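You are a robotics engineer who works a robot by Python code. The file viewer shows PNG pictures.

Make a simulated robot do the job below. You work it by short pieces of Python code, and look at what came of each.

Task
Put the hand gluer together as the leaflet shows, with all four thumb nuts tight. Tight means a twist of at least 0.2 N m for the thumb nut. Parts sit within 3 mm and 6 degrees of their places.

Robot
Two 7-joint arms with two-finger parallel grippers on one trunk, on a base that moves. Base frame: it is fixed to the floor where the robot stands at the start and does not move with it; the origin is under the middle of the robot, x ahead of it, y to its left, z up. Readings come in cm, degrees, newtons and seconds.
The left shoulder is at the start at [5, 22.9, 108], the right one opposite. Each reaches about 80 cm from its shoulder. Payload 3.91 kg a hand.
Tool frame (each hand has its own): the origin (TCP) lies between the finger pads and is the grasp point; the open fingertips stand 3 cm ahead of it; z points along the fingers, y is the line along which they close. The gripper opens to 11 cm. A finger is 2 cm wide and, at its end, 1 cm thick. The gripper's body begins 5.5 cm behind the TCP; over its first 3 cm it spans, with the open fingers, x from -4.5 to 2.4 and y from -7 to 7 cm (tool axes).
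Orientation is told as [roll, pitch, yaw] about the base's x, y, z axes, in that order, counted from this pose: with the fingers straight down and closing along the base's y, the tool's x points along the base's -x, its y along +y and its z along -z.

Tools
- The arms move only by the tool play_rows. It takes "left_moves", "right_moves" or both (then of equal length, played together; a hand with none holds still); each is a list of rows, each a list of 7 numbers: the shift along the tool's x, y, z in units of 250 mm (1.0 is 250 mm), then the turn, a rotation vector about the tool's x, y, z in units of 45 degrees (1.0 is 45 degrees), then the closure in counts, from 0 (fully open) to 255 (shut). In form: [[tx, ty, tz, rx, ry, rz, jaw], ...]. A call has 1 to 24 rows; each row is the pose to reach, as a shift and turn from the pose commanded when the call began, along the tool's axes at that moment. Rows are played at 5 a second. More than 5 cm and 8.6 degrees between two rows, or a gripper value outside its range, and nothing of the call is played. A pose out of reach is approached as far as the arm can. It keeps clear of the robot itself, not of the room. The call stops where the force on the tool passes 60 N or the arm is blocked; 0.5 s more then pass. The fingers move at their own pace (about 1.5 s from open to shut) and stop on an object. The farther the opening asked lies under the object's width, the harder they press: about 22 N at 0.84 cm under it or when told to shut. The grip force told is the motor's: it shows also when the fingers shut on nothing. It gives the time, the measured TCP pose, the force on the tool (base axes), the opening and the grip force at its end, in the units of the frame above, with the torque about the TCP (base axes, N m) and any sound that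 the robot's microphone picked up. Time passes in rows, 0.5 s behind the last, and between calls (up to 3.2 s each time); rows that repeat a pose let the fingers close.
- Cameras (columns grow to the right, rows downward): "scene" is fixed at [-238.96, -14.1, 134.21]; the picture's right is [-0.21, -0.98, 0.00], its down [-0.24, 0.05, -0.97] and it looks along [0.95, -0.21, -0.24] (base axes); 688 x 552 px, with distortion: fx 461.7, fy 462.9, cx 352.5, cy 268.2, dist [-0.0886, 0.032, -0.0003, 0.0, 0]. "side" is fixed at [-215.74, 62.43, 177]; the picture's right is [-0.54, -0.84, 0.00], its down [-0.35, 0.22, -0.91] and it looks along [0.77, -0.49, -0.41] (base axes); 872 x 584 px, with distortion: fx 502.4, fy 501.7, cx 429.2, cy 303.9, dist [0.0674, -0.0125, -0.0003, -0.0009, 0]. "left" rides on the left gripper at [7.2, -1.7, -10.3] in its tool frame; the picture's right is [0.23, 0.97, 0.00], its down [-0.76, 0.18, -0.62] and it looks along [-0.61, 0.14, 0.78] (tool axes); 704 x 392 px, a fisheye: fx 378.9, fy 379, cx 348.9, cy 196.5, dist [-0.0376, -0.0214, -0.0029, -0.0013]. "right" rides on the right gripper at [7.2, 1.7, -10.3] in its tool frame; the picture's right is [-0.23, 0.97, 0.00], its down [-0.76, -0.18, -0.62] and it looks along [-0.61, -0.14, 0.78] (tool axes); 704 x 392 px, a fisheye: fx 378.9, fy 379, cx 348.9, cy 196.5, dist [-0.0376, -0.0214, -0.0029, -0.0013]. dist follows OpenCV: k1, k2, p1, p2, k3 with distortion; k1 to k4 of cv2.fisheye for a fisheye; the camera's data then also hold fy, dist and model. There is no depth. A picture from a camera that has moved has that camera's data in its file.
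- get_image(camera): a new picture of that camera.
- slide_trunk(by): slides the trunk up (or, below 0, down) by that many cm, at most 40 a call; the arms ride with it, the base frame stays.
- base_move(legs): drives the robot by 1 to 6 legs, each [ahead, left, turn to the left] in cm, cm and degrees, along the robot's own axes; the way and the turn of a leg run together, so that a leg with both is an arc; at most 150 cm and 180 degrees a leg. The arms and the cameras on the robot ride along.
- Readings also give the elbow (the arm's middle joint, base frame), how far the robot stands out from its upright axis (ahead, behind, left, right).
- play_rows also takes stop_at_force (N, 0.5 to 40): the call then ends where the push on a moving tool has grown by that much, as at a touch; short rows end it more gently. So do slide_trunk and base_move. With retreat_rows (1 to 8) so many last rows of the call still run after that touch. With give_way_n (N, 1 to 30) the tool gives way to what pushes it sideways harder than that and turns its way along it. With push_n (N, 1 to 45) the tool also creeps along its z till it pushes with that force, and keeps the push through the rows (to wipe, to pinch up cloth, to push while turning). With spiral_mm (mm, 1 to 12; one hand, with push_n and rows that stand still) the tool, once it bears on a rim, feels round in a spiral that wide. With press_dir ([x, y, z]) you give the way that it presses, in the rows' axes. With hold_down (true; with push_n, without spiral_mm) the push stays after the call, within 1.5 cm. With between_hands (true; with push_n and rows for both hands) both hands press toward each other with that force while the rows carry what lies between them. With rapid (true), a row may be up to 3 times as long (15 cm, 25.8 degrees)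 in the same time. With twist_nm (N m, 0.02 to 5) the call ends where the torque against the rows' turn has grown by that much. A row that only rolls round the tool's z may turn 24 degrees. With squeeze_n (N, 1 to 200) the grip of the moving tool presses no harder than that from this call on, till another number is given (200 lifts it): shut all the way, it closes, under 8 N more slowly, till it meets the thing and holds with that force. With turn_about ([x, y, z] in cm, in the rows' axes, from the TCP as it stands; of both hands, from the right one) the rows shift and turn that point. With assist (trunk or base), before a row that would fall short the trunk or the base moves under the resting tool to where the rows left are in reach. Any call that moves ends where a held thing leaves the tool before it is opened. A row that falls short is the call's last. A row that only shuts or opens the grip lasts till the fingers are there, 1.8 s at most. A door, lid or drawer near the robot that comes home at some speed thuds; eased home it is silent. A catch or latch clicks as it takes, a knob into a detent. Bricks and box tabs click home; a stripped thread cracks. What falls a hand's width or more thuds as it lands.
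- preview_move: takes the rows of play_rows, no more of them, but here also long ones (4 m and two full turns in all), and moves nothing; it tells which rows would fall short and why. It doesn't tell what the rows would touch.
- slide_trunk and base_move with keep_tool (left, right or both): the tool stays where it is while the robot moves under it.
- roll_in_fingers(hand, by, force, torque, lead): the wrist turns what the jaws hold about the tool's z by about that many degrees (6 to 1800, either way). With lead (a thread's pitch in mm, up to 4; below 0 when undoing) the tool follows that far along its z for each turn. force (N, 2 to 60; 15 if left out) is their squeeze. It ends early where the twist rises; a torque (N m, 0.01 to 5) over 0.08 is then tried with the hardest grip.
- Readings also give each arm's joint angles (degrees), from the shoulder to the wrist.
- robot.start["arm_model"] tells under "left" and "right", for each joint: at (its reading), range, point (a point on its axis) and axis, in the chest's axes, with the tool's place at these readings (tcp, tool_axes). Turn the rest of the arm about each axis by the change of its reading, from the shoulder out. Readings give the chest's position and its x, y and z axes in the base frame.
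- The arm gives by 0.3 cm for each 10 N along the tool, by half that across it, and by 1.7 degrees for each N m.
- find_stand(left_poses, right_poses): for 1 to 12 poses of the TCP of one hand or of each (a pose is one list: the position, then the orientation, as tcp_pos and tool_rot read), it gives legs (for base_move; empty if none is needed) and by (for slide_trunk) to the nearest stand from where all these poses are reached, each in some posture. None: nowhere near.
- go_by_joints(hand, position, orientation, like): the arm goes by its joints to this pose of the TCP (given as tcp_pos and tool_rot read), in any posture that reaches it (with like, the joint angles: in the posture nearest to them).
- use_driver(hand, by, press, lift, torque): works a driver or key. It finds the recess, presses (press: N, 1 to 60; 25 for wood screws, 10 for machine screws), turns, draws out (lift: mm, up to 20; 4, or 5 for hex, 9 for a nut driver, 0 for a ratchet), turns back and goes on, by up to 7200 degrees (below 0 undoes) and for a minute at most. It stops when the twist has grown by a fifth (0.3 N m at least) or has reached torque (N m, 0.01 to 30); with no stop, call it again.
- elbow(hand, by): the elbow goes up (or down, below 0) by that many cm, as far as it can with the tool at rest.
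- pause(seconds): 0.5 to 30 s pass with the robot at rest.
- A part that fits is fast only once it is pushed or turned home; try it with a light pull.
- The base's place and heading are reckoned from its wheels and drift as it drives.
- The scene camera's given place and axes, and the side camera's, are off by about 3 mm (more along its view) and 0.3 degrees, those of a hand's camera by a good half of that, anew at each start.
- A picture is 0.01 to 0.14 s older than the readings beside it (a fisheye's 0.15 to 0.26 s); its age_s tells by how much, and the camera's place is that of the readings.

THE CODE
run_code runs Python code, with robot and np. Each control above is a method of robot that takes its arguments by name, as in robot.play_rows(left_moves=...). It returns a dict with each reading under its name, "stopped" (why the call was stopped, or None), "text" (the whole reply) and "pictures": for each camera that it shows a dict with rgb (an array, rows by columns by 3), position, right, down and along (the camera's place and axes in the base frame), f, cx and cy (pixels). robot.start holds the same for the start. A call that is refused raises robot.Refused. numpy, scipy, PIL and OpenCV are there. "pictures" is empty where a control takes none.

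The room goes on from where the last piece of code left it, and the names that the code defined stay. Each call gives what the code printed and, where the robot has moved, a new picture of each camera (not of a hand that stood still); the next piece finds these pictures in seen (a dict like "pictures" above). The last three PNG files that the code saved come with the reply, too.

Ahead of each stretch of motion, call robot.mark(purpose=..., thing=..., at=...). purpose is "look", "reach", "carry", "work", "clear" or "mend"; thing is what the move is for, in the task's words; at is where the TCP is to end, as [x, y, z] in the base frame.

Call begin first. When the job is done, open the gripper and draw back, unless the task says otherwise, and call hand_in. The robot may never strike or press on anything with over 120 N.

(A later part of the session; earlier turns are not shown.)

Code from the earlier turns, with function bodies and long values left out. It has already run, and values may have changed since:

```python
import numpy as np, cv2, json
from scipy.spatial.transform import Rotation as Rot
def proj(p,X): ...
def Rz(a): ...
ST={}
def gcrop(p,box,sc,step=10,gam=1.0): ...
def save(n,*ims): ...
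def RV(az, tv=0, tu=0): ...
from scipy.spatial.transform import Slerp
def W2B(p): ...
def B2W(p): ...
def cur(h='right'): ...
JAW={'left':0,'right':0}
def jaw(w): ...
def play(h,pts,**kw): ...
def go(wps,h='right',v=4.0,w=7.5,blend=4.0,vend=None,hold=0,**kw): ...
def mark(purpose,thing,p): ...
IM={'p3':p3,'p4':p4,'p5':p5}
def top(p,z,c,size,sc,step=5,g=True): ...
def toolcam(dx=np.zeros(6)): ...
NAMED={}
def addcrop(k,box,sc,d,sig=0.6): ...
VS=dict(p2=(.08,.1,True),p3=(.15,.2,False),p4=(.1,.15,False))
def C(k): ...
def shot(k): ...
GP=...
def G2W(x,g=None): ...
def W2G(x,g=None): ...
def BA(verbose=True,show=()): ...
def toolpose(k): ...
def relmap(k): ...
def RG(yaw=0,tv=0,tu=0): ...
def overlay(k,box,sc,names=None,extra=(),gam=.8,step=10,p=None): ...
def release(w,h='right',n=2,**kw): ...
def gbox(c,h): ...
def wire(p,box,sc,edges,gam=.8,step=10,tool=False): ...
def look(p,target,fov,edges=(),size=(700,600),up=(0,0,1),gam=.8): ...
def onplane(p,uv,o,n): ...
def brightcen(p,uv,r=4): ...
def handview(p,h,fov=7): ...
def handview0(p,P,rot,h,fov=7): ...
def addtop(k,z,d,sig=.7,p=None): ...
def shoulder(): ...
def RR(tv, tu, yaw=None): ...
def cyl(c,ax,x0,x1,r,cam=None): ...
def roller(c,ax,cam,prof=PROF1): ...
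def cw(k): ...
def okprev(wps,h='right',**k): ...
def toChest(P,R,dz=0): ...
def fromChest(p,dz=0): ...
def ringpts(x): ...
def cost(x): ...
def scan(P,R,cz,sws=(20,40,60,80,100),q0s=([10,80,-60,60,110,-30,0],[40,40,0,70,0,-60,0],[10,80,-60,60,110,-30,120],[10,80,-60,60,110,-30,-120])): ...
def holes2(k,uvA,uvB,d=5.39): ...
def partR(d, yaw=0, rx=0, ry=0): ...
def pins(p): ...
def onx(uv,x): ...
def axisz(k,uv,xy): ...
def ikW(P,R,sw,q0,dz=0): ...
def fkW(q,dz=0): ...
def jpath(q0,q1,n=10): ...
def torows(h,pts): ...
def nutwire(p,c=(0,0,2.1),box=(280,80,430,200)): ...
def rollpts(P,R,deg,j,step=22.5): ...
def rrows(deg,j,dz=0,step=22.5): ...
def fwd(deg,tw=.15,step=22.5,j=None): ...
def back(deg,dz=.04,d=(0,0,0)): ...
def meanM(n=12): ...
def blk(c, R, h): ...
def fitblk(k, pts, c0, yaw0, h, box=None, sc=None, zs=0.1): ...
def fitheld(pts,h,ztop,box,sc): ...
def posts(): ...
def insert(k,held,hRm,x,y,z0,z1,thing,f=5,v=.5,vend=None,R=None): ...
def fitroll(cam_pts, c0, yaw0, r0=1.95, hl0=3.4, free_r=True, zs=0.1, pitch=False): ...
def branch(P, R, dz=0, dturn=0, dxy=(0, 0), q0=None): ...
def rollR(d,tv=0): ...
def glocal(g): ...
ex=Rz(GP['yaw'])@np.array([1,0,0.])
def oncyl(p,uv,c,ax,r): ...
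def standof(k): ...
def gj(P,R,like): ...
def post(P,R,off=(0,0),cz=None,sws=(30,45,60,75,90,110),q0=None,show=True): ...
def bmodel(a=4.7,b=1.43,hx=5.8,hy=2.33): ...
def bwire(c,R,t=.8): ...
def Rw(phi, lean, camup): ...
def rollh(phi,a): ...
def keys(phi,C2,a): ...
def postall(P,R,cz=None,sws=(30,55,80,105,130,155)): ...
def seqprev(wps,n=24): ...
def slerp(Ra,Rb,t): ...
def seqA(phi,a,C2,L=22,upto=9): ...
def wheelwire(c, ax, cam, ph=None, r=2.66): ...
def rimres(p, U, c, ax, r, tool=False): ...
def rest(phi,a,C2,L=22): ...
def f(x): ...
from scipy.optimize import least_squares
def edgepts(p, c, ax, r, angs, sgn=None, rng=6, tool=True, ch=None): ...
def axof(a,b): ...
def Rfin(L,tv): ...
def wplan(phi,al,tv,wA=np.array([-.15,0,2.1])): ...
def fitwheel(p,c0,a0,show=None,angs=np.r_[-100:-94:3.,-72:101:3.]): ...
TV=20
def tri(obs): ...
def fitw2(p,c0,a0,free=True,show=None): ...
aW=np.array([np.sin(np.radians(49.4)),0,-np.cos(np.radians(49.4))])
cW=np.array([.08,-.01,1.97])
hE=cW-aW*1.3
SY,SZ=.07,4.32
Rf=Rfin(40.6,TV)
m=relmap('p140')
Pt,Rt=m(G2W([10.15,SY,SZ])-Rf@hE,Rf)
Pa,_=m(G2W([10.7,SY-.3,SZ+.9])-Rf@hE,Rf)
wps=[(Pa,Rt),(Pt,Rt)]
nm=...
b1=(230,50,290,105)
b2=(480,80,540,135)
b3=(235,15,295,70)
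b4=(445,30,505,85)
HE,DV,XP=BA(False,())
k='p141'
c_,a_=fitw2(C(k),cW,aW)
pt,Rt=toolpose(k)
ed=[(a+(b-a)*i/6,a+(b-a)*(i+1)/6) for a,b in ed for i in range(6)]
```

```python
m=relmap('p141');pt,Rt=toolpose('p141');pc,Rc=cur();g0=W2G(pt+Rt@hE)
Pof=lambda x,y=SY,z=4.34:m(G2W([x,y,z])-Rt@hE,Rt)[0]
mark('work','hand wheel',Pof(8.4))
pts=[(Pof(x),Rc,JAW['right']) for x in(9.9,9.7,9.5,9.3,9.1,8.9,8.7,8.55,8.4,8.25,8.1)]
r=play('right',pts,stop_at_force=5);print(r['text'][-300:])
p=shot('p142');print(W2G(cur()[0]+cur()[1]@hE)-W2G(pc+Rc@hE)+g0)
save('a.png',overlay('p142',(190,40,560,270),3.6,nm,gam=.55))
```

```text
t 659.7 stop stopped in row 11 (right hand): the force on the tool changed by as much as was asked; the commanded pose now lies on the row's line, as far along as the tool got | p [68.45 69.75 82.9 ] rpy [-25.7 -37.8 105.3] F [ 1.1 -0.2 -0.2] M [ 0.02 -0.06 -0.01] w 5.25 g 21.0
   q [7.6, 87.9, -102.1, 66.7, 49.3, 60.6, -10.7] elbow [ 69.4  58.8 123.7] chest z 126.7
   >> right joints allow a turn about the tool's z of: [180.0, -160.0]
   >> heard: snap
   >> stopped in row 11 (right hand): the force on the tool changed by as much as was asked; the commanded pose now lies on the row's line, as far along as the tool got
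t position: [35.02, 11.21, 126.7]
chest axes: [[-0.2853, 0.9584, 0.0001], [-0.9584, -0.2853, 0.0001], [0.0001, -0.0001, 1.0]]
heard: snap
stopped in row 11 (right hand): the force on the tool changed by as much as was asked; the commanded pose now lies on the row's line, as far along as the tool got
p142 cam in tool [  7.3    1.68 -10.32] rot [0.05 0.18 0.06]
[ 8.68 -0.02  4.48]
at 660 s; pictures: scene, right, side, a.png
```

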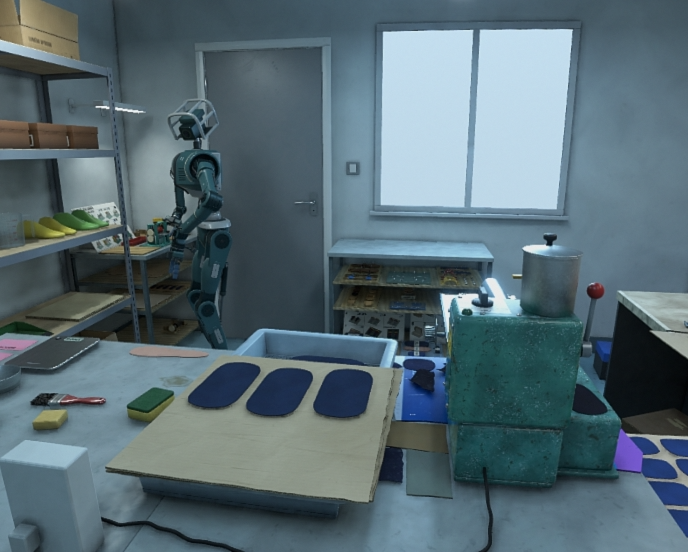

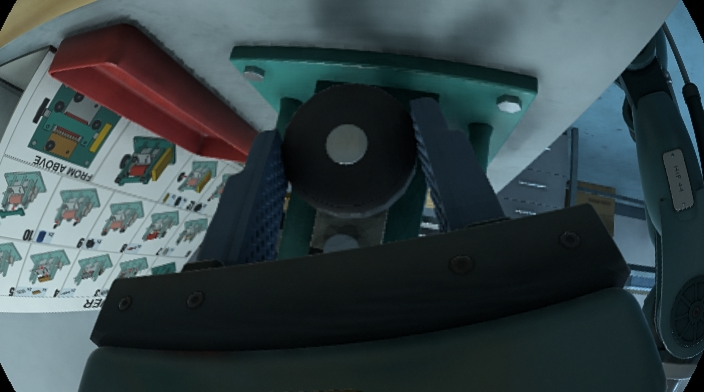

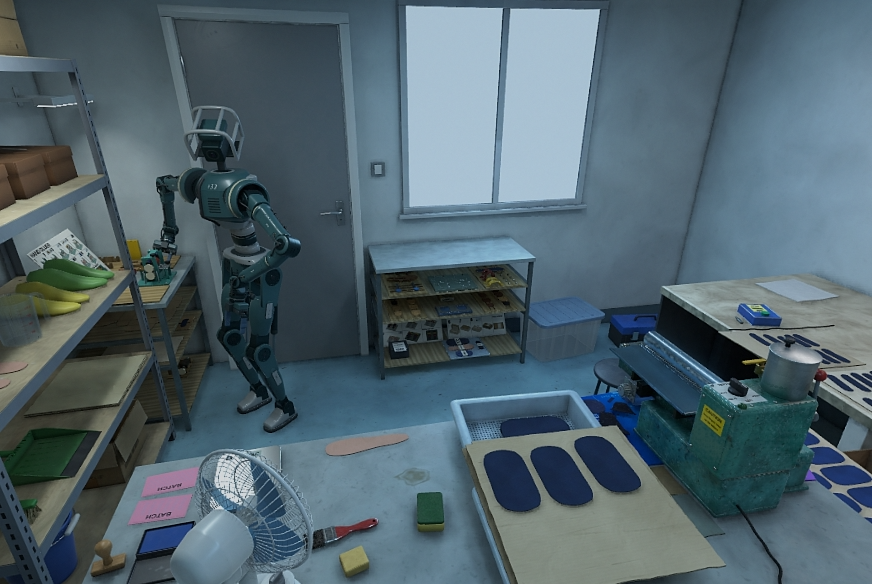

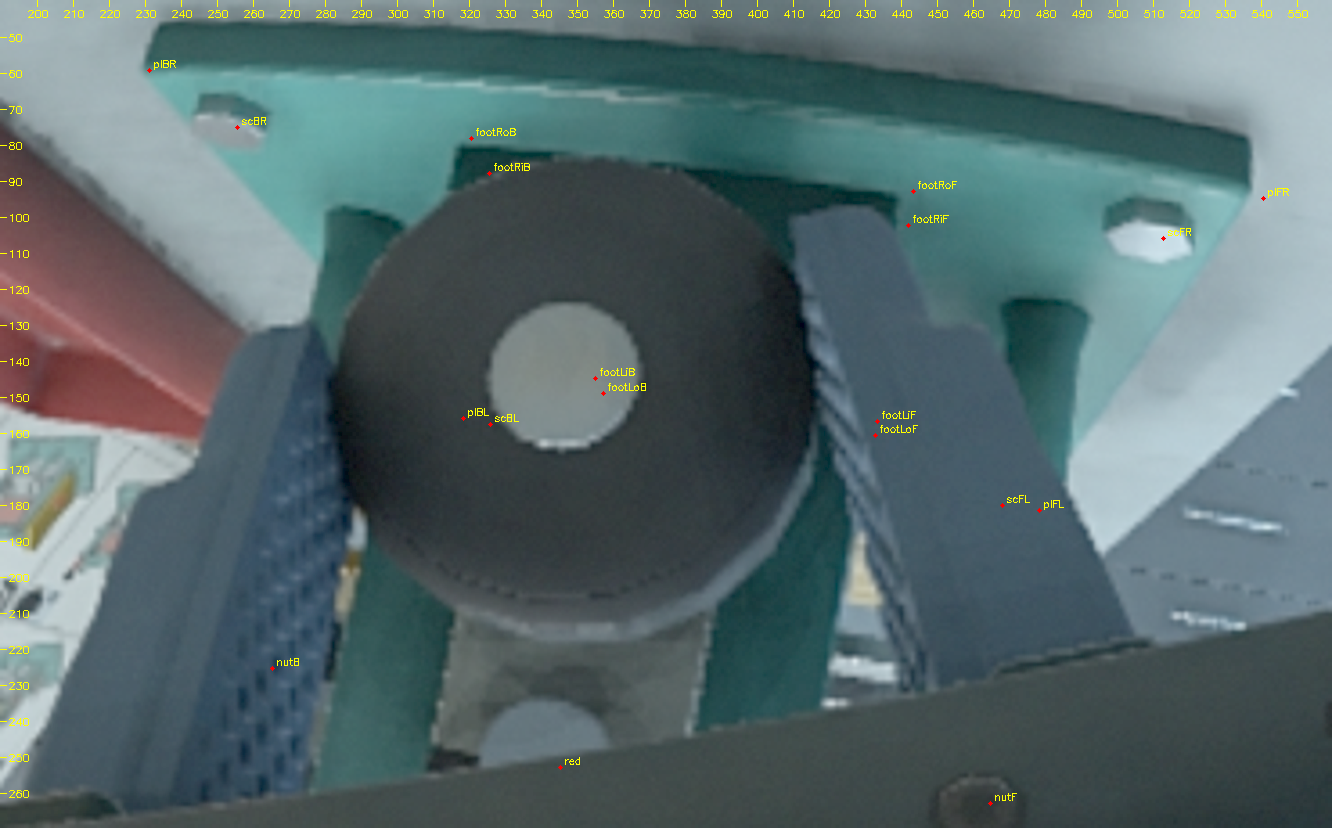

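```python
bb=(190,40,560,270)
addcrop('p142',bb,3.6,{'scBR':(228,132),'plBR':(145,73),'scFR':(1150,242),'plFR':(1249,196),'footRoB':(457,146),'footRoF':(896,198)},.6)
VS['p142']=(.3,.25,False);HE,DV,XP=BA(False,());tc=toolcam(HE)
k='p142';print(DV[k],{n:np.round(proj(C(k),W2B(G2W(glocal(GP)[n])))-NAMED[n][k][0],1).tolist() for n in NAMED if k in NAMED[n]})
c_,a_=fitw2(C(k),cW,aW)
pt,Rt=toolpose(k);print('hub end',W2G(pt+Rt@(c_-a_*1.3)),'axis',Rt@a_)
save('a.png',gcrop(C('p142'),(20,85,180,200),7,20,.7))
```

```text
[-0.02 -0.21  0.01 -0.05 -0.14 -0.05] {'scFR': [-0.4, -0.1], 'scBR': [0.1, -0.0], 'plFR': [-0.2, 1.1], 'plBR': [-1.2, 0.8], 'footRoF': [0.8, -1.0], 'footRoB': [0.8, -0.8]}
[ 0.09 -0.    1.96 -0.54  0.78  0.02 -0.26 -0.23] sd [0.02 0.01 0.03 0.49 0.43 0.   0.02 0.07] rms 0.83 hub end [-0.91  0.02  2.8 ]
hub end [ 8.66 -0.01  4.37] axis [ 1.   -0.01 -0.  ]
at 660 s; pictures: a.png
```

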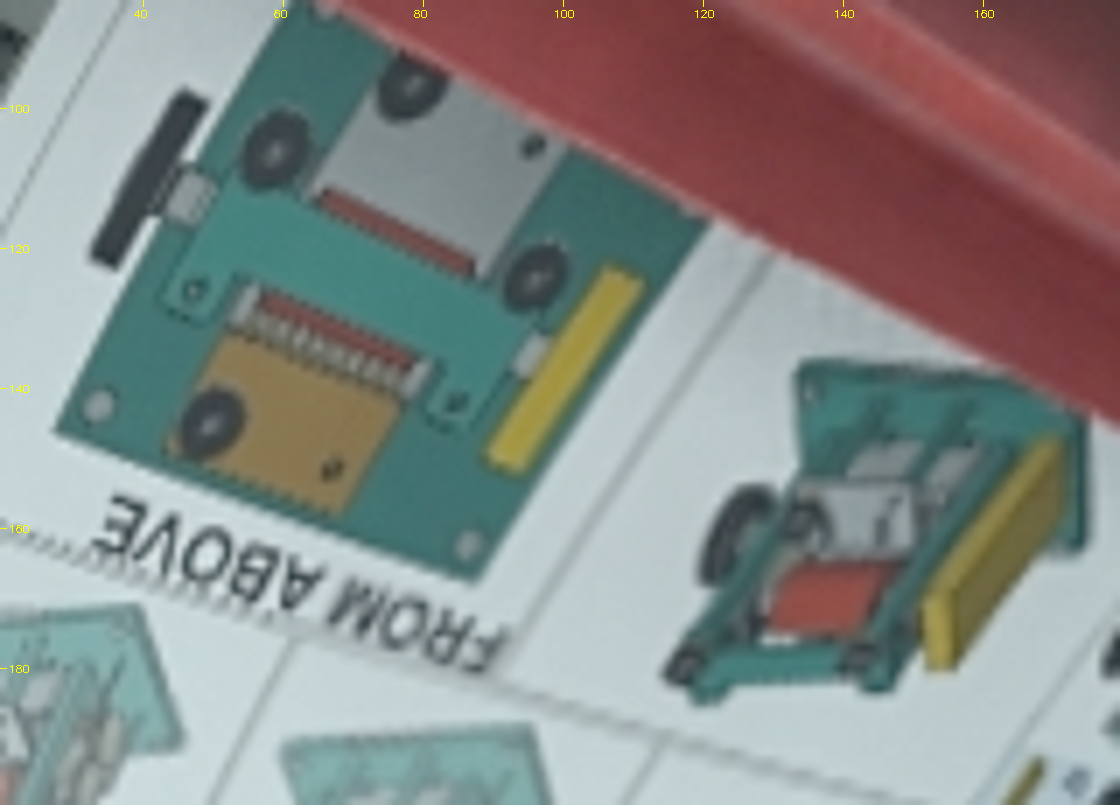

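```python
pc,Rc=cur();x0=W2G(pc)[0]
mark('work','hand wheel',pc)
r=play('right',[(pc+ex*d,Rc,JAW['right']) for d in(.1,.2,.3,.4,.5)],stop_at_force=3);print('pull',W2G(cur()[0])[0]-x0)
pc,Rc=cur()
r=play('right',[(pc-ex*d,Rc,JAW['right']) for d in(.15,.3,.4,.5,.6,.7,.8,.9)],stop_at_force=9);print('push',W2G(cur()[0])[0]-x0)
p=shot('p143')
save('a.png',overlay('p143',bb,3.6,nm,gam=.55))
```

```text
t 660.8 stop stopped in row 3 (right hand): the force on the tool changed by as much as was asked; the commanded pose now lies on the row's line, as far along as the tool got | p [68.48 69.75 82.9 ] rpy [-25.7 -37.8 105.3] F [-0.6 -0.3  1. ] M [-0.   -0.02  0.01] w 5.25 g 20.9
   q [7.5, 87.9, -102.1, 66.6, 49.2, 60.8, -10.7] elbow [ 69.4  58.8 123.7] chest z 126.69
   >> right joints allow a turn about the tool's z of: [180.0, -160.0]
   >> stopped in row 3 (right hand): the force on the tool changed by as much as was asked; the commanded pose now lies on the row's line, as far along as the tool got
pull 0.03158557166751308
t 662.5 stop stopped in row 6 (right hand): the force on the tool changed by as much as was asked; the commanded pose now lies on the row's line, as far along as the tool got | p [68.45 69.74 82.9 ] rpy [-25.5 -37.6 105.1] F [ 0.1 -0.2  0.6] M [-0.01 -0.16  0.02] w 5.25 g 21.0
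   q [7.4, 88.1, -101.9, 67.0, 49.3, 60.3, -10.8] elbow [ 69.2  58.6 123.6] chest z 126.7
   >> right joints allow a turn about the tool's z of: [180.0, -160.0]
   >> stopped in row 6 (right hand): the force on the tool changed by as much as was asked; the commanded pose now lies on the row's line, as far along as the tool got
push -0.00570370909244744
p143 cam in tool [  7.39   1.68 -10.41] rot [ 0.04 -0.01  0.18]
at 662 s; pictures: scene, side, a.png
```

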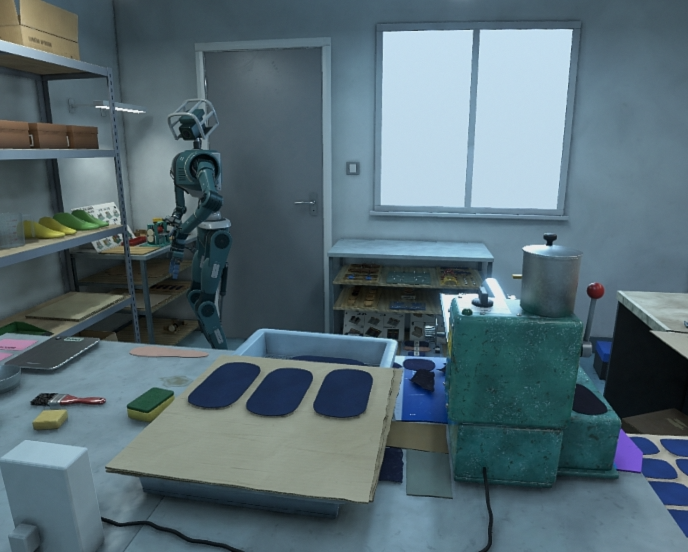

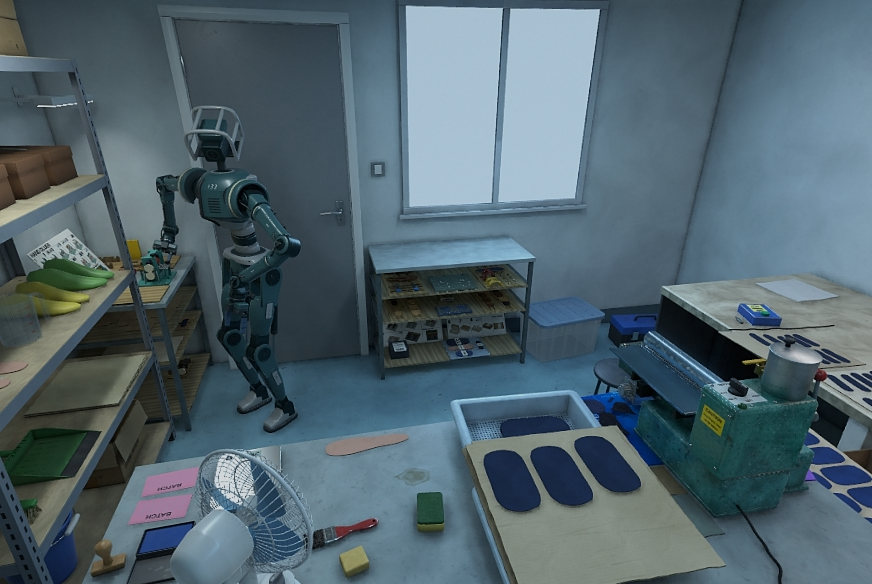

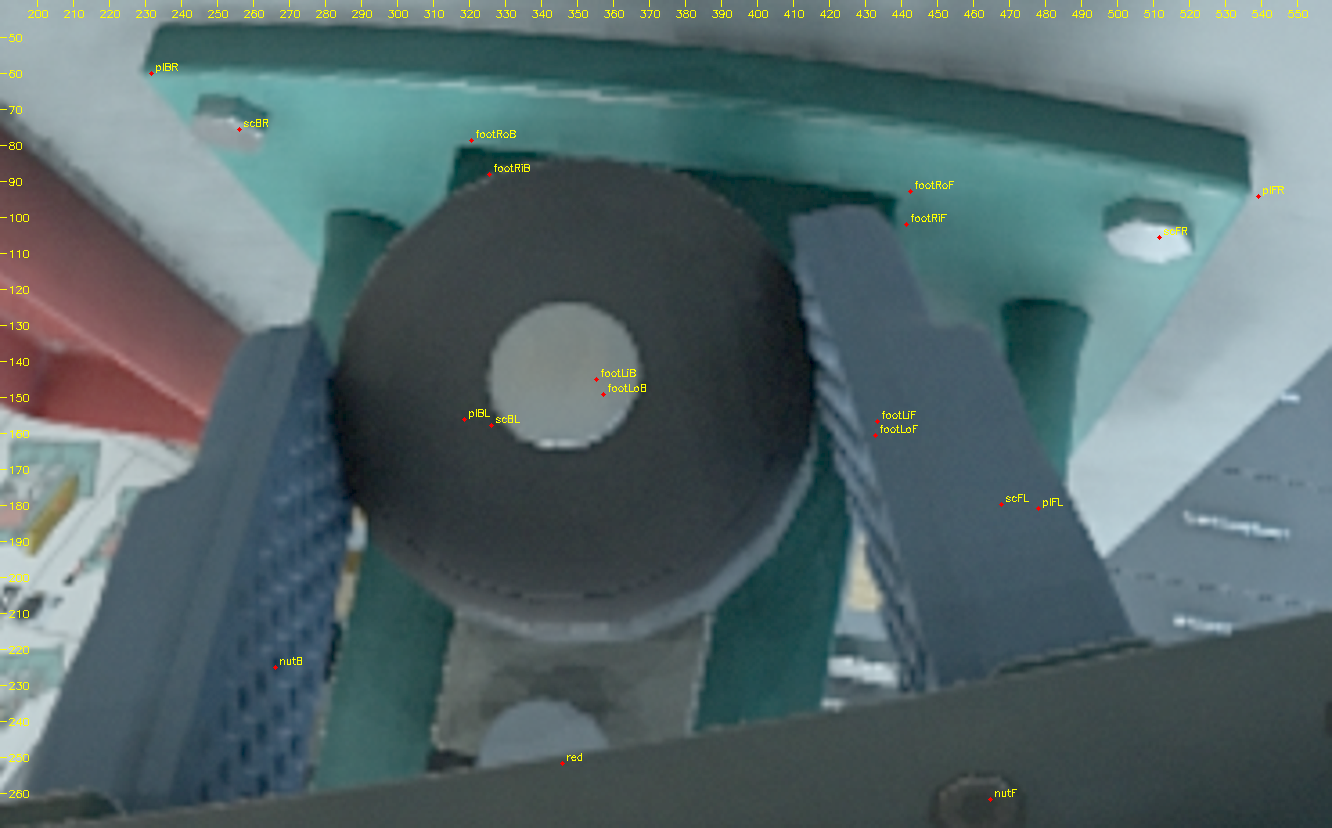

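```python
ims=[]
gc=np.array([92.6,89.7,82.5])
for k in IM:
    try:
        pk=C(k);cp=B2W(pk['position']);uv=proj(pk,W2B(gc+[0,0,4]));d=W2B(gc)-pk['position']
    except Exception as e: continue
    if 0<uv[0]<704 and 0<uv[1]<392 and d@pk['along']>0: print(k,np.round(cp,1),np.round(uv),round(np.linalg.norm(d),1),k in DV)
print({n:(np.round(XP[n][0],2).tolist(),list(NAMED[n])) for n in XP if n.startswith('g')})
```

```text
p5 [ 52.1  57.  109.1] [124. 320.] 58.4 True
p2 [ 35.3  30.4 109. ] [193. 237.] 86.6 True
p9 [ 49.7  62.7 105.3] [ 84. 323.] 55.6 True
p10 [49.7 63.3 96.2] [ 63. 379.] 52.2 True
p12 [ 61.1  62.7 105. ] [141. 330.] 47.2 True
p13 [ 61.6  62.9 103. ] [135. 342.] 45.9 True
p14 [ 61.2  62.8 103. ] [133. 341.] 46.2 True
p17 [79.9 72.6 97.9] [689. 181.] 26.3 True
p19 [49.1 72.1 98. ] [585. 386.] 49.4 True
p21 [72.6 89.6 95.4] [338. 324.] 23.8 False
p25 [ 74.3  94.7 115.3] [182. 165.] 37.9 False
p26 [47.4 72.3 93.7] [576. 347.] 49.7 True
p27 [47.8 72.4 91.9] [579. 363.] 48.9 False
p28 [47.8 72.4 92. ] [579. 363.] 48.9 False
p29 [76.6 70.2 90. ] [176. 385.] 26.4 False
p30 [76.6 70.2 90. ] [176. 385.] 26.4 False
p33 [55.2 55.1 95.2] [130. 362.] 52.5 True
p34 [55.2 55.3 93.7] [128. 371.] 52.0 False
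p35 [ 78.7  82.9 106.8] [499. 133.] 28.8 False
p36 [78.7 82.9 92. ] [594. 328.] 18.2 False
p37 [78.7 82.4 90.4] [611. 362.] 17.6 False
p38 [78.6 82.8 90.5] [603. 365.] 17.5 False
p39 [ 78.6  82.7 105.4] [506. 147.] 27.7 False
p43 [40.4 69.3 93. ] [  4. 359.] 57.0 True
p44 [40.2 69.3 90.9] [  2. 372.] 56.8 False
p45 [58.3 68.7 98.4] [ 74. 343.] 43.3 True
p46 [58.4 68.9 97.6] [ 68. 350.] 42.8 True
p57 [53.2 67.7 97. ] [683. 322.] 47.4 False
p68 [ 49.9  63.  105.6] [ 85. 322.] 55.4 True
p69 [49.8 63.  96.8] [ 63. 373.] 52.4 False
p72 [ 61.3  62.8 105.7] [141. 322.] 47.3 True
p73 [61.2 63.1 96.7] [115. 385.] 43.6 False
p74 [ 61.6  94.9 112. ] [260. 261.] 43.1 False
p75 [73.3 94.6 94.7] [285. 372.] 23.4 False
p76 [73.  94.9 94.7] [280. 376.] 23.6 False
p79 [ 66.1  96.  109. ] [238. 265.] 38.0 False
p80 [ 47.2  72.1 101.2] [564. 304.] 52.1 True
p81 [47.2 72.3 96.7] [570. 338.] 50.7 True
p82 [47.1 72.2 96.7] [570. 337.] 50.8 True
p83 [47.2 72.4 96.4] [569. 341.] 50.5 False
p84 [47.  72.2 96.2] [571. 341.] 50.7 True
p88 [ 61.   62.4 104. ] [136. 331.] 47.0 True
p89 [61.4 62.6 99.4] [124. 366.] 44.7 True
p90 [61.3 62.8 99.5] [124. 364.] 44.6 False
p93 [ 49.4  63.  104.5] [ 80. 322.] 55.4 True
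p94 [49.9 63.  99.5] [ 70. 355.] 53.2 False
p95 [32.8 61.8 94.4] [ 21. 374.] 67.0 False
p96 [32.6 61.7 90.5] [ 18. 391.] 66.6 False
p97 [ 61.4  62.7 103.1] [137. 343.] 46.1 True
p98 [ 61.3  63.1 101.4] [128. 354.] 45.2 False
p101 [ 49.5  63.1 103.6] [ 79. 333.] 54.8 True
p102 [ 49.8  63.5 101.4] [ 74. 345.] 53.6 False
p103 [ 51.1  64.2 107.4] [ 66. 278.] 54.7 False
p116 [ 44.4  70.3 104.4] [582. 353.] 56.4 False
p118 [ 44.3  69.8 104.5] [562. 364.] 56.7 False
p127 [68.6 58.8 86.5] [357. 245.] 39.3 False
p128 [69.4 60.  82.1] [363. 285.] 37.7 False
p129 [69.3 60.4 82. ] [360. 287.] 37.4 False
p130 [69.3 60.4 82. ] [360. 287.] 37.4 False
{'gNL': ([31.59, 73.81, 80.76], ['p5', 'p6', 'p7']), 'gNR': ([29.95, 72.91, 80.84], ['p5', 'p6', 'p7']), 'gFR': ([28.5, 75.66, 80.89], ['p5', 'p6', 'p7']), 'gFL': ([30.13, 76.62, 80.8], ['p5', 'p6', 'p7']), 'gbNL': ([31.63, 73.87, 76.83], ['p5', 'p6', 'p7']), 'gbNR': ([30.04, 72.97, 76.88], ['p5', 'p6', 'p7'])}
at 662 s; pictures: none, as the robot has not moved
```

```python
def gv(k,size=(500,560),half=8.5,edges=(),c=gc,gam=.8):
    pk=C(k);cp=B2W(pk['position']);im,v=look(pk,c,2*np.degrees(np.arctan(half/np.linalg.norm(cp-c))),edges,size=size,gam=gam)
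    cv2.putText(im,k,(5,15),0,.5,(255,0,0),1);return im,v
save('a.png',*[gv(k)[0] for k in('p35','p39','p36')])
save('b.png',*[gv(k)[0] for k in('p25','p21','p79')])
save('c.png',*[gv(k)[0] for k in('p17','p127','p72')])
```

```text
at 662 s; pictures: a.png, b.png, c.png
```

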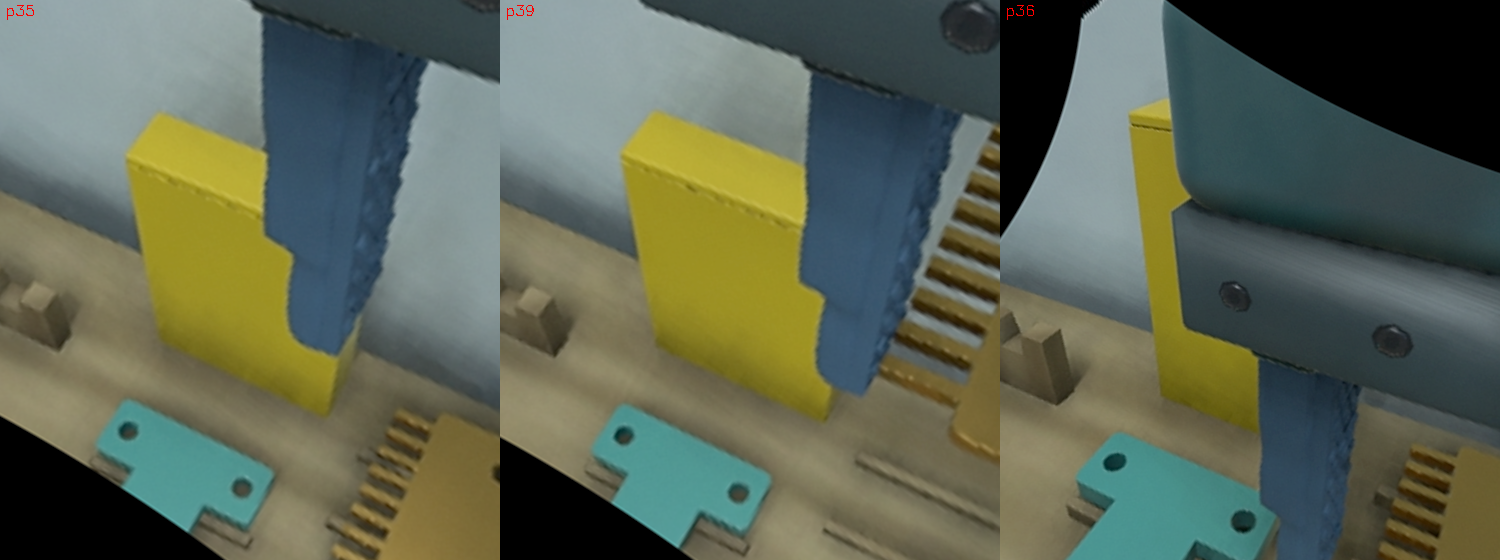

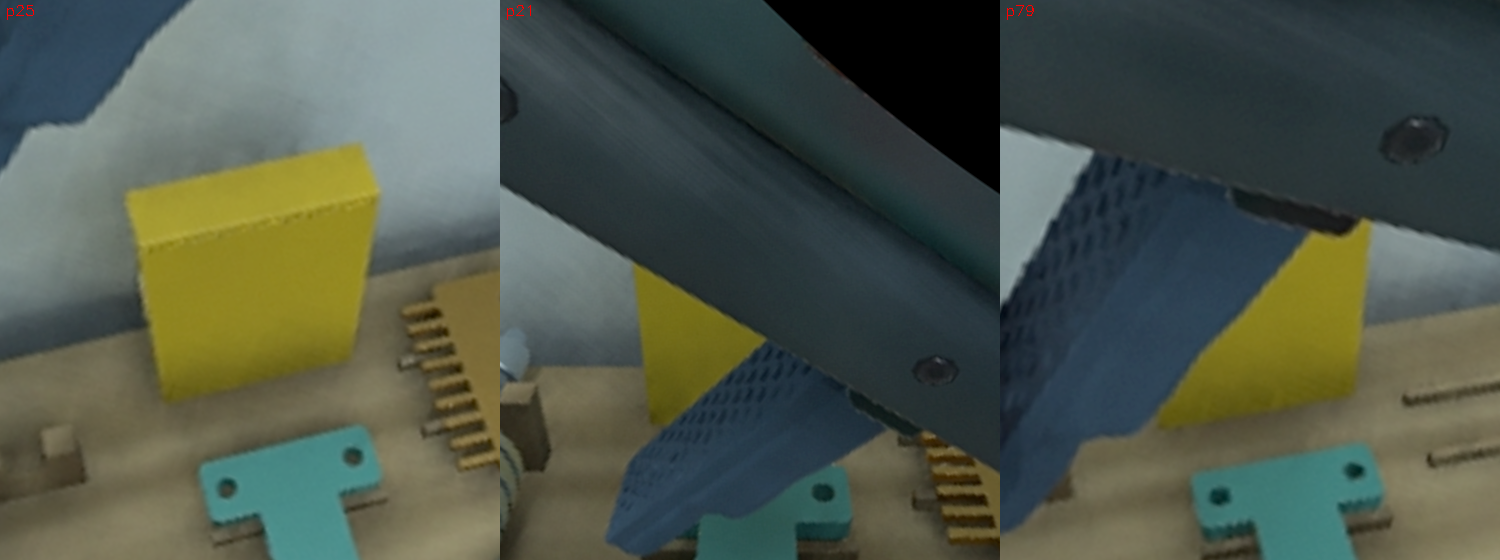

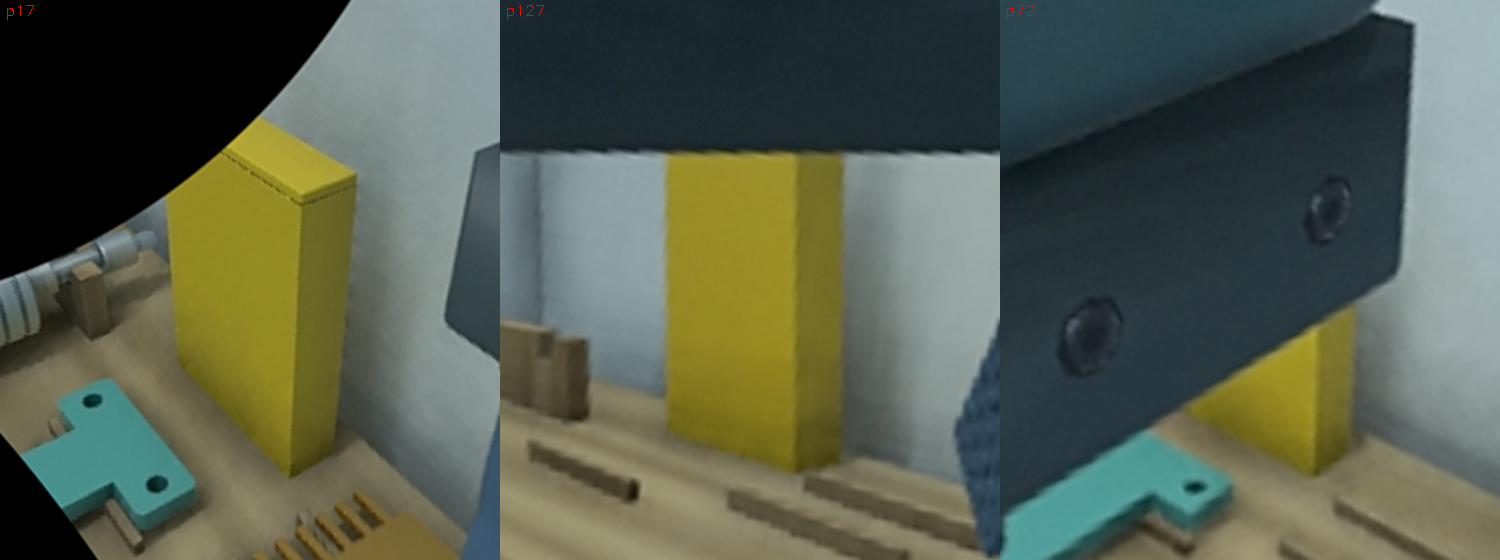

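```python
GO={'p25':{(0,1,1):(143,243),(1,1,1):(128,192),(1,0,1):(360,143),(0,0,1):(380,190),(0,1,0):(168,403),(0,0,0):(351,360)},
'p35':{(0,1,1):(127,154),(1,1,1):(161,112),(0,1,0):(160,338),(0,0,0):(329,416)},
'p39':{(0,1,1):(121,153),(1,1,1):(156,111),(0,1,0):(158,347),(0,0,0):(326,421)},
'p17':{(0,0,1):(302,196),(1,0,1):(357,174),(0,0,0):(290,479),(1,0,0):(333,453),(0,1,0):(179,358)},
'p127':{(0,1,0):(168,432),(0,0,0):(297,472),(1,0,0):(341,463)}}
GV={k:gv(k)[1] for k in GO}
def gcorner(x,ijk): return np.array(x[:3])+Rz(x[3])@np.array([(ijk[0]-.5)*x[4],(ijk[1]-.5)*x[5],ijk[2]*x[6]])
def gedges(x):
    cs=[(i,j,k) for i in(0,1) for j in(0,1) for k in(0,1)]
    return [(gcorner(x,a),gcorner(x,b)) for a in cs for b in cs if a<b and sum(abs(np.subtract(a,b)))==1]
def f(x):
    o=[]
    for i,(k,d) in enumerate(GO.items()):
        sh=x[7+3*i:10+3*i];o+=list(sh/.2)
        for ijk,uv in d.items(): o+=list((proj(GV[k],W2B(gcorner(x,ijk)+sh))-uv)/2)
    return o
s=least_squares(f,np.r_[92.6,89.7,76.9,0,2,7.2,11,np.zeros(15)]);print(np.round(s.x[:7],2),np.round(s.x[7:].reshape(-1,3),2),np.sqrt(np.mean(s.fun**2)))
GB=s.x[:7].copy()
save('a.png',*[gv(k,edges=gedges(GB))[0] for k in('p25','p17','p127')])
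```

```text
[92.52 89.59 76.8  -0.63  1.91  7.3  11.17] [[-0.03  0.   -0.11]
 [ 0.12 -0.02  0.09]
 [-0.08  0.03  0.09]
 [-0.   -0.02 -0.06]
 [-0.    0.01 -0.02]] 0.5697415137800024
at 662 s; pictures: a.png
```

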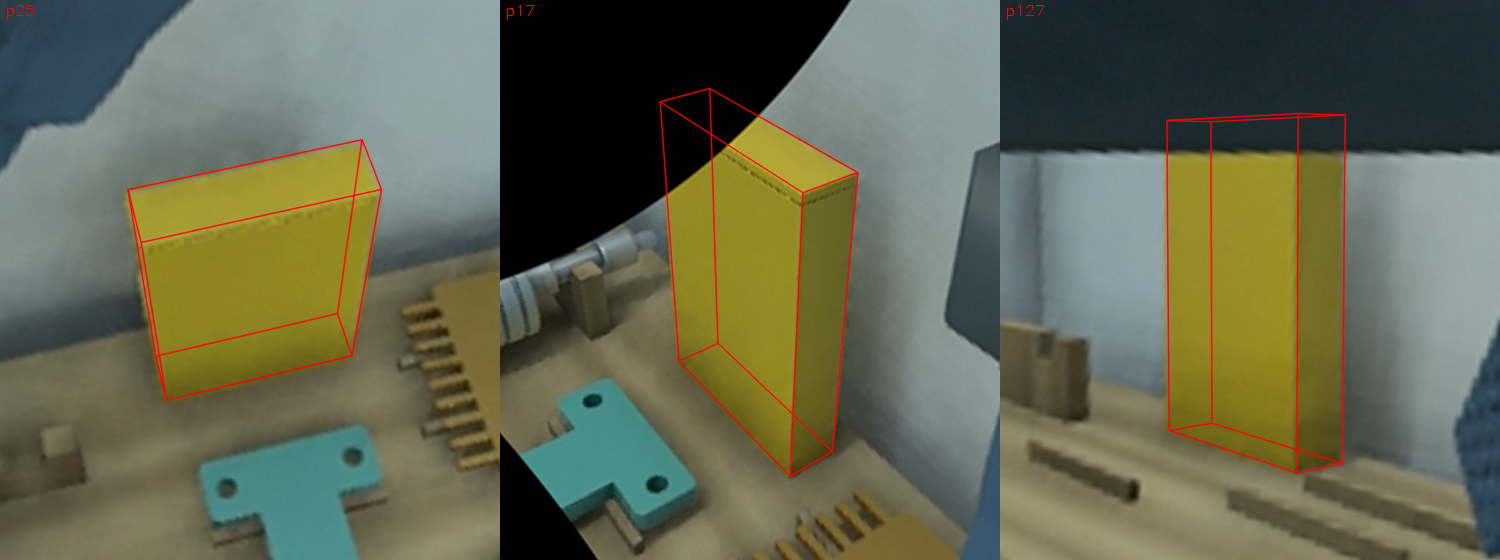

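```python
gT=gcorner(GB,(.5,.5,1));gH=np.array([0,0,1.6])
def gposes(az,tu,depth=1.3):
    Rp=Rz(GB[3])@RV(az,0,tu);Rq=RG(az,0,tu)
    return (gT-[0,0,depth]-Rp@gH,Rp),(G2W([-9.05,0,11.17-depth])-Rq@gH,Rq)
for az,tu in((90,40),(-90,25)):
    A_,B_=gposes(az,tu)
    for cz in(118,126):
        print('az',az,'tu',tu,'cz',cz,'pick');post(*A_,off=(1.3,5.3),cz=cz,sws=(30,60,90,120))
        print('   place');post(*B_,off=(1.3,5.3),cz=cz,sws=(30,60,90,120))
```

```text
az 90 tu 40 cz 118 pick
     (30, [4, 55, 49, 46, -8, -78, -113], [65, 63, 102])
     (60, [-11, 64, 35, 46, 17, -77, -101], [69, 62, 105])
     (90, [-26, 74, 21, 46, 42, -71, -90], [71, 62, 110])
     (120, [-43, 85, 10, 46, 67, -62, -82], [71, 64, 115])
   place
     (90, [50, 73, -78, 125, 66, -115, 3], [64, 70, 111])
     (120, [108, 63, -147, 125, 80, -92, 10], [58, 74, 121])
az 90 tu 40 cz 126 pick
     (30, [12, 55, 41, 26, -11, -62, -106], [64, 65, 110])
     (60, [6, 61, 17, 26, 15, -62, -98], [66, 65, 112])
     (90, [5, 68, -11, 26, 40, -59, -91], [67, 65, 114])
     (120, [16, 73, -50, 26, 67, -54, -87], [67, 66, 116])
   place
     (90, [31, 65, -69, 115, 53, -110, -1], [63, 68, 114])
     (120, [85, 60, -134, 115, 71, -88, 11], [57, 74, 123])
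az -90 tu 25 cz 118 pick
     (30, [8, 64, 48, 32, 8, -79, 60], [67, 65, 106])
     (60, [-5, 70, 32, 32, 35, -76, 68], [69, 64, 108])
     (90, [-17, 78, 14, 32, 62, -70, 74], [70, 64, 112])
     (120, [-15, 86, -16, 32, 90, -61, 76], [70, 65, 115])
   place
     (90, [-2, 75, -19, 131, 61, -109, 172], [69, 64, 109])
az -90 tu 25 cz 126 pick
   place
     (60, [-14, 49, -8, 122, 33, -115, 154], [66, 57, 106])
     (90, [3, 70, -37, 122, 51, -99, 172], [68, 64, 115])
     (120, [99, 69, -147, 122, 66, -73, -172], [61, 72, 126])
at 662 s; pictures: none, as the robot has not moved
```

```python
print({k:v for k,v in ST.items() if not k.startswith(('left_','right_')) and k not in('text','pictures')})
pc,Rc=cur();hd=np.radians(126.5);fw=np.array([np.cos(hd),np.sin(hd),0]);rt=np.array([np.sin(hd),-np.cos(hd),0]);b0=np.array([29.2,22.9,0])
for n,x in(('tcp',pc),('cam',pc+Rc@[7.2,1.7,-10.3]),('elbow',B2W(ST['right_elbow'])),('wrist',pc-19*Rc[:,2])): print(n,np.round(x,1),'ahead %.1f right %.1f'%((x-b0)@fw,(x-b0)@rt))
print('right in tool',Rc.T@rt,'ahead in tool',Rc.T@fw)
save('a.png',top(C('p25'),76.3,(93,90),(14,24),30,1),top(C('p35'),76.3,(93,90),(14,24),30,1),top(C('p17'),76.3,(93,86),(14,24),30,1))
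```

```text
{'stopped': None, 'time': 662.5, 'trunk travel left (down, up)': [-48.6, 1.7], 'robot x, y, heading': [35.23, 11.52, 106.5], 'stands out': [29.5, 29.5, 57.1, 72.2], 'chest position': [35.02, 11.2, 126.7], 'chest axes': [[-0.2855, 0.9584, 0.0001], [-0.9584, -0.2855, 0.0001], [0.0001, -0.0001, 1.0]], 'taken': '', "left joints allow a turn about the tool's z of": [280.0, -180.0], "right joints allow a turn about the tool's z of": [180.0, -160.0], 'stopped in row 7 (right hand)': "the force on the tool changed by as much as was asked; the commanded pose now lies on the row's line, as far along as the tool got", 'stopped in row 3 (right hand)': "the force on the tool changed by as much as was asked; the commanded pose now lies on the row's line, as far along as the tool got", 'stopped in row 17 (right hand)': "the force on the tool changed by as much as was asked; the commanded pose now lies on the row's line, as far along as the tool got", 'right hand out of reach, approached as far as the arm can': 'row 1', 'stopped in row 9 (right hand)': "the force on the tool changed by as much as was asked; the commanded pose now lies on the row's line, as far along as the tool got", 'fingers rolled': 476.0, 'strokes': 10, 'stopped in row 5 (right hand)': "the force on the tool changed by as much as was asked; the commanded pose now lies on the row's line, as far along as the tool got", 'stopped in row 4 (right hand)': 'the torque grew by the amount asked; the commanded pose is now the measured one', 'the right tool went since the first touch': [0.06, 0.02, -0.33], 'stopped in row 12 (right hand)': "the force on the tool changed by as much as was asked; the commanded pose now lies on the row's line, as far along as the tool got", 'stopped in row 8 (right hand)': "the force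 on the tool changed by as much as was asked; the commanded pose now lies on the row's line, as far along as the tool got", 'stopped in row 15 (right hand)': 'the torque grew by the amount asked; the commanded pose is now the measured one', 'stopped in row 22 (right hand)': 'the torque grew by the amount asked; the commanded pose is now the measured one', 'stopped in row 11 (right hand)': "the force on the tool changed by as much as was asked; the commanded pose now lies on the row's line, as far along as the tool got", 'stopped in row 10 (right hand)': "the force on the tool changed by as much as was asked; the commanded pose now lies on the row's line, as far along as the tool got", 'heard': 'snap', 'stopped in row 6 (right hand)': "the force on the tool changed by as much as was asked; the commanded pose now lies on the row's line, as far along as the tool got"}
tcp [68.4 69.7 82.9] ahead 14.3 right 59.4
cam [80.6 66.8 85.3] ahead 4.8 right 67.4
elbow [ 69.2  58.6 123.6] ahead 4.9 right 53.4
wrist [80.7 64.6 96.5] ahead 2.9 right 66.2
right in tool [ 0.74 -0.57 -0.36] ahead in tool [-0.29 -0.74  0.6 ]
at 662 s; pictures: a.png
```

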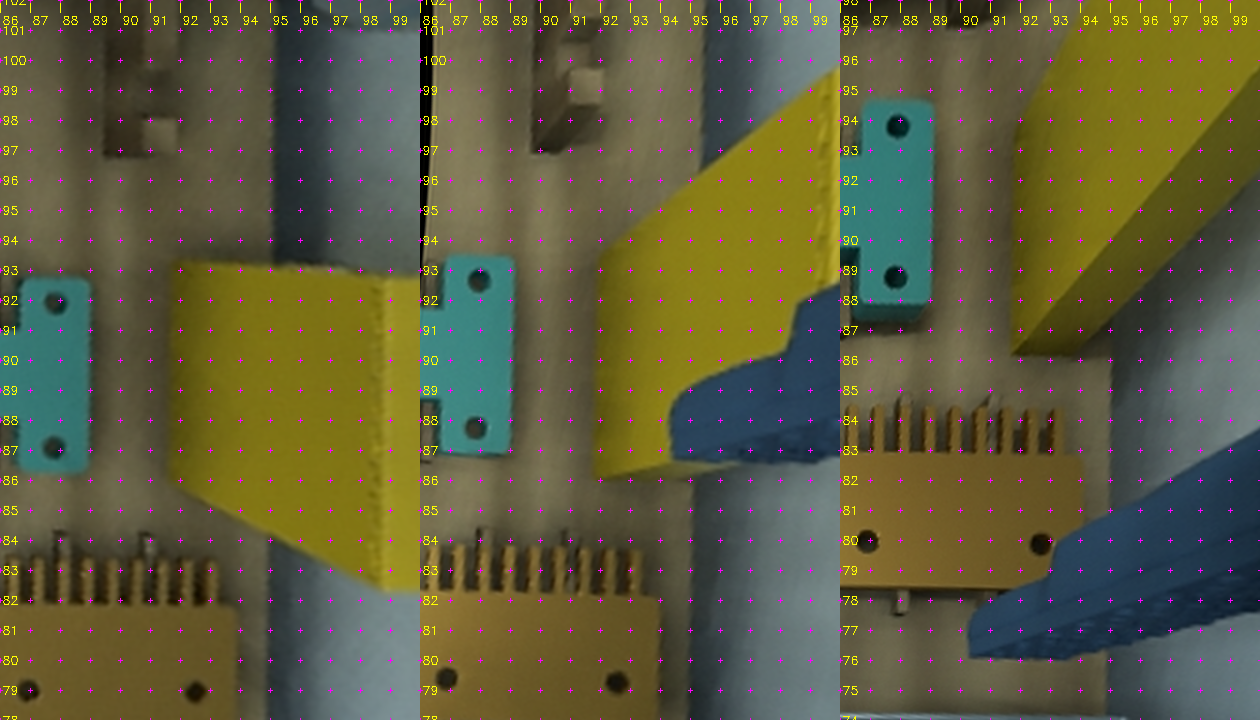

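```python
def gpath(tu,off,dz=0,over=False,n0=0):
    (Pp,Rp),(Pq,Rq)=gposes(90,tu);pc,Rc=cur();o=np.array([*off,dz])
    w0=(pc-4*Rc[:,2]+[0,0,4],Rc)
    Rm=Slerp([0,1],Rot.from_matrix([Rc,Rp]))(.55).as_matrix()
    w=[(np.array([80,80,97.]),Rm),(Pp-4.5*Rp[:,2],Rp),(Pp,Rp),(Pp+[-.5,0,3],Rp)]
    if over: w+=[(np.array([72,80,104.5]),Rq),(Pq+[0,0,17],Rq)]
    else: w+=[(np.array([68,83,99.5]),Rq),(Pq+[-1.2,9.5,11.8],Rq),(Pq+[-.5,1,11.8],Rq)]
    w+=[(Pq+[0,0,11],Rq),(Pq,Rq)]
    return [w0]+[(P-o,R) for P,R in w]
for off in((1.3,5.3),(4,5.3)):
  for over in(False,True):
    print(off,over);sub=seqprev(gpath(40,off,over=over))
print([np.round(s_[0]).tolist() for s_ in sub])
```

```text
(1.3, 5.3) False
33 right hand would fall short: row 9, 10, 11, 20, 21, 22, 23, 24 (row 9: joint 1 at its end (1 is at the shoulder); short by 1.5 cm and 4.0 degrees; another posture of the arm reaches the last pose; with assist the robot looks for a place from which the rows are in reach)
(1.3, 5.3) True
33 right hand would fall short: row 9, 10, 11, 20, 21, 22, 23, 24 (row 9: joint 1 at its end (1 is at the shoulder); short by 1.6 cm and 4.0 degrees; another posture of the arm reaches the last pose; with assist the robot looks for a place from which the rows are in reach)
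(4, 5.3) False
33 right hand would fall short: row 9, 10, 11, 20, 21, 22, 23, 24 (row 9: joint 1 at its end (1 is at the shoulder); short by 0.7 cm and 2.0 degrees; another posture of the arm reaches the last pose; with assist the robot looks for a place from which the rows are in reach)
(4, 5.3) True
33 right hand would fall short: row 9, 10, 11, 19, 20, 21, 22, 23, 24 (row 9: joint 1 at its end (1 is at the shoulder); short by 0.9 cm and 2.0 degrees; another posture of the arm reaches the last pose; with assist the robot looks for a place from which the rows are in reach)
[[70.0, 69.0, 88.0], [72.0, 70.0, 92.0], [73.0, 71.0, 93.0], [74.0, 72.0, 94.0], [76.0, 75.0, 97.0], [77.0, 76.0, 96.0], [79.0, 78.0, 95.0], [83.0, 82.0, 92.0], [85.0, 84.0, 91.0], [87.0, 84.0, 89.0], [83.0, 82.0, 94.0], [80.0, 81.0, 96.0], [77.0, 79.0, 98.0], [71.0, 76.0, 102.0], [68.0, 75.0, 104.0], [64.0, 73.0, 105.0], [57.0, 70.0, 105.0], [53.0, 69.0, 105.0], [49.0, 68.0, 105.0], [43.0, 65.0, 103.0], [43.0, 65.0, 99.0], [43.0, 65.0, 95.0], [43.0, 65.0, 89.0], [43.0, 65.0, 88.0]]
at 662 s; pictures: scene, side
```

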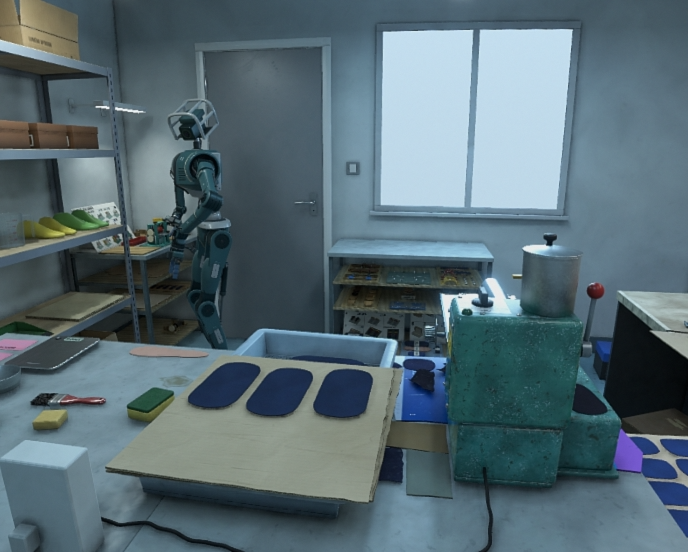

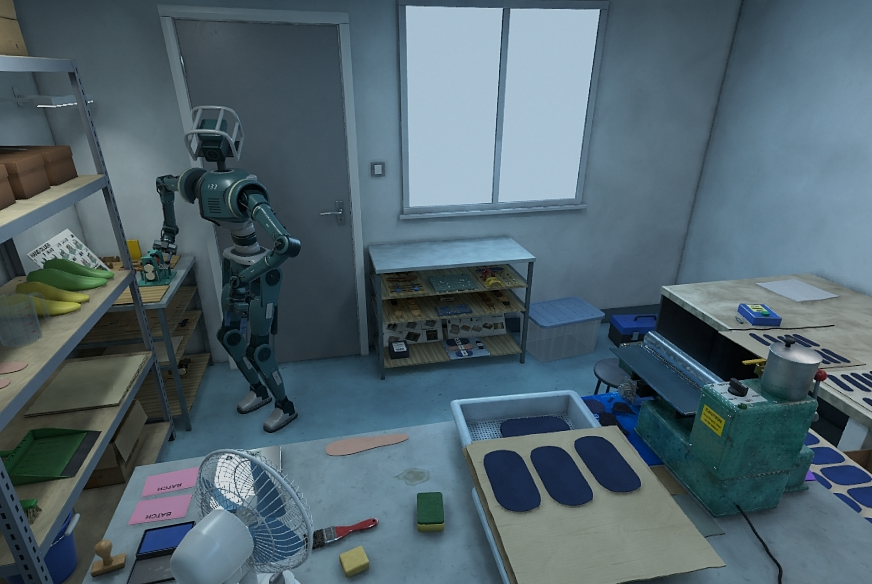

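```python
pc,Rc=cur();Rr_=Rfin(25,12)
wps=[(pc-.3*Rc[:,2],Rc,jaw(6.8)),(pc-4*Rc[:,2]+[0,0,1],Rc,jaw(8.6)),(np.array([73.,70,93]),Rr_,jaw(9.0))]
if okprev(wps,v=3,blend=1.5):
    mark('clear','hand wheel',wps[-1][0])
    r=release(6.3,n=1)
    r=go(wps,v=3,blend=1.5,hold=1)
    p=shot('p144');cp=B2W(p['position']);print(cp)
    ed=cyl(G2W([0,0,4.35]),ex,8.85,9.75,2.65,cp)+cyl(G2W([0,0,4.35]),ex,7,8.42,.8,cp)
    save('a.png',look(p,G2W([8,0,6]),45,ed,size=(800,800),gam=.6)[0])
```

```text
7 rows: every row is in reach
t 663.6 stop None | p [68.41 69.77 82.85] rpy [-25.5 -38.1 105.1] F [0.5 0.8 1. ] M [ 0.01  0.04 -0.02] w 6.35 g 0.0
   q [7.3, 87.5, -101.9, 66.0, 49.2, 61.1, -10.3] elbow [ 69.3  58.7 123.4] chest z 126.7
   >> right_mean force: [0.09, -0.18, 0.1]
   >> right joints allow a turn about the tool's z of: [180.0, -160.0]
t 665.8 stop None | p [73.05 70.04 92.87] rpy [-13.5 -24.2  94.4] F [-0.2 -0.8 -0.6] M [ 0.01 -0.03 -0.02] w 9.02 g 0.1
   q [1.0, 110.9, -92.1, 84.5, 35.5, 46.4, 4.8] elbow [ 68.5  57.7 136. ] chest z 126.7
   >> right joints allow a turn about the tool's z of: [180.0, -240.0]
p144 cam in tool [  7.27   1.63 -10.39] rot [-0.02  0.01  0.11]
[83.95 66.81 98.68]
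at 666 s; pictures: scene, right, side, a.png
```

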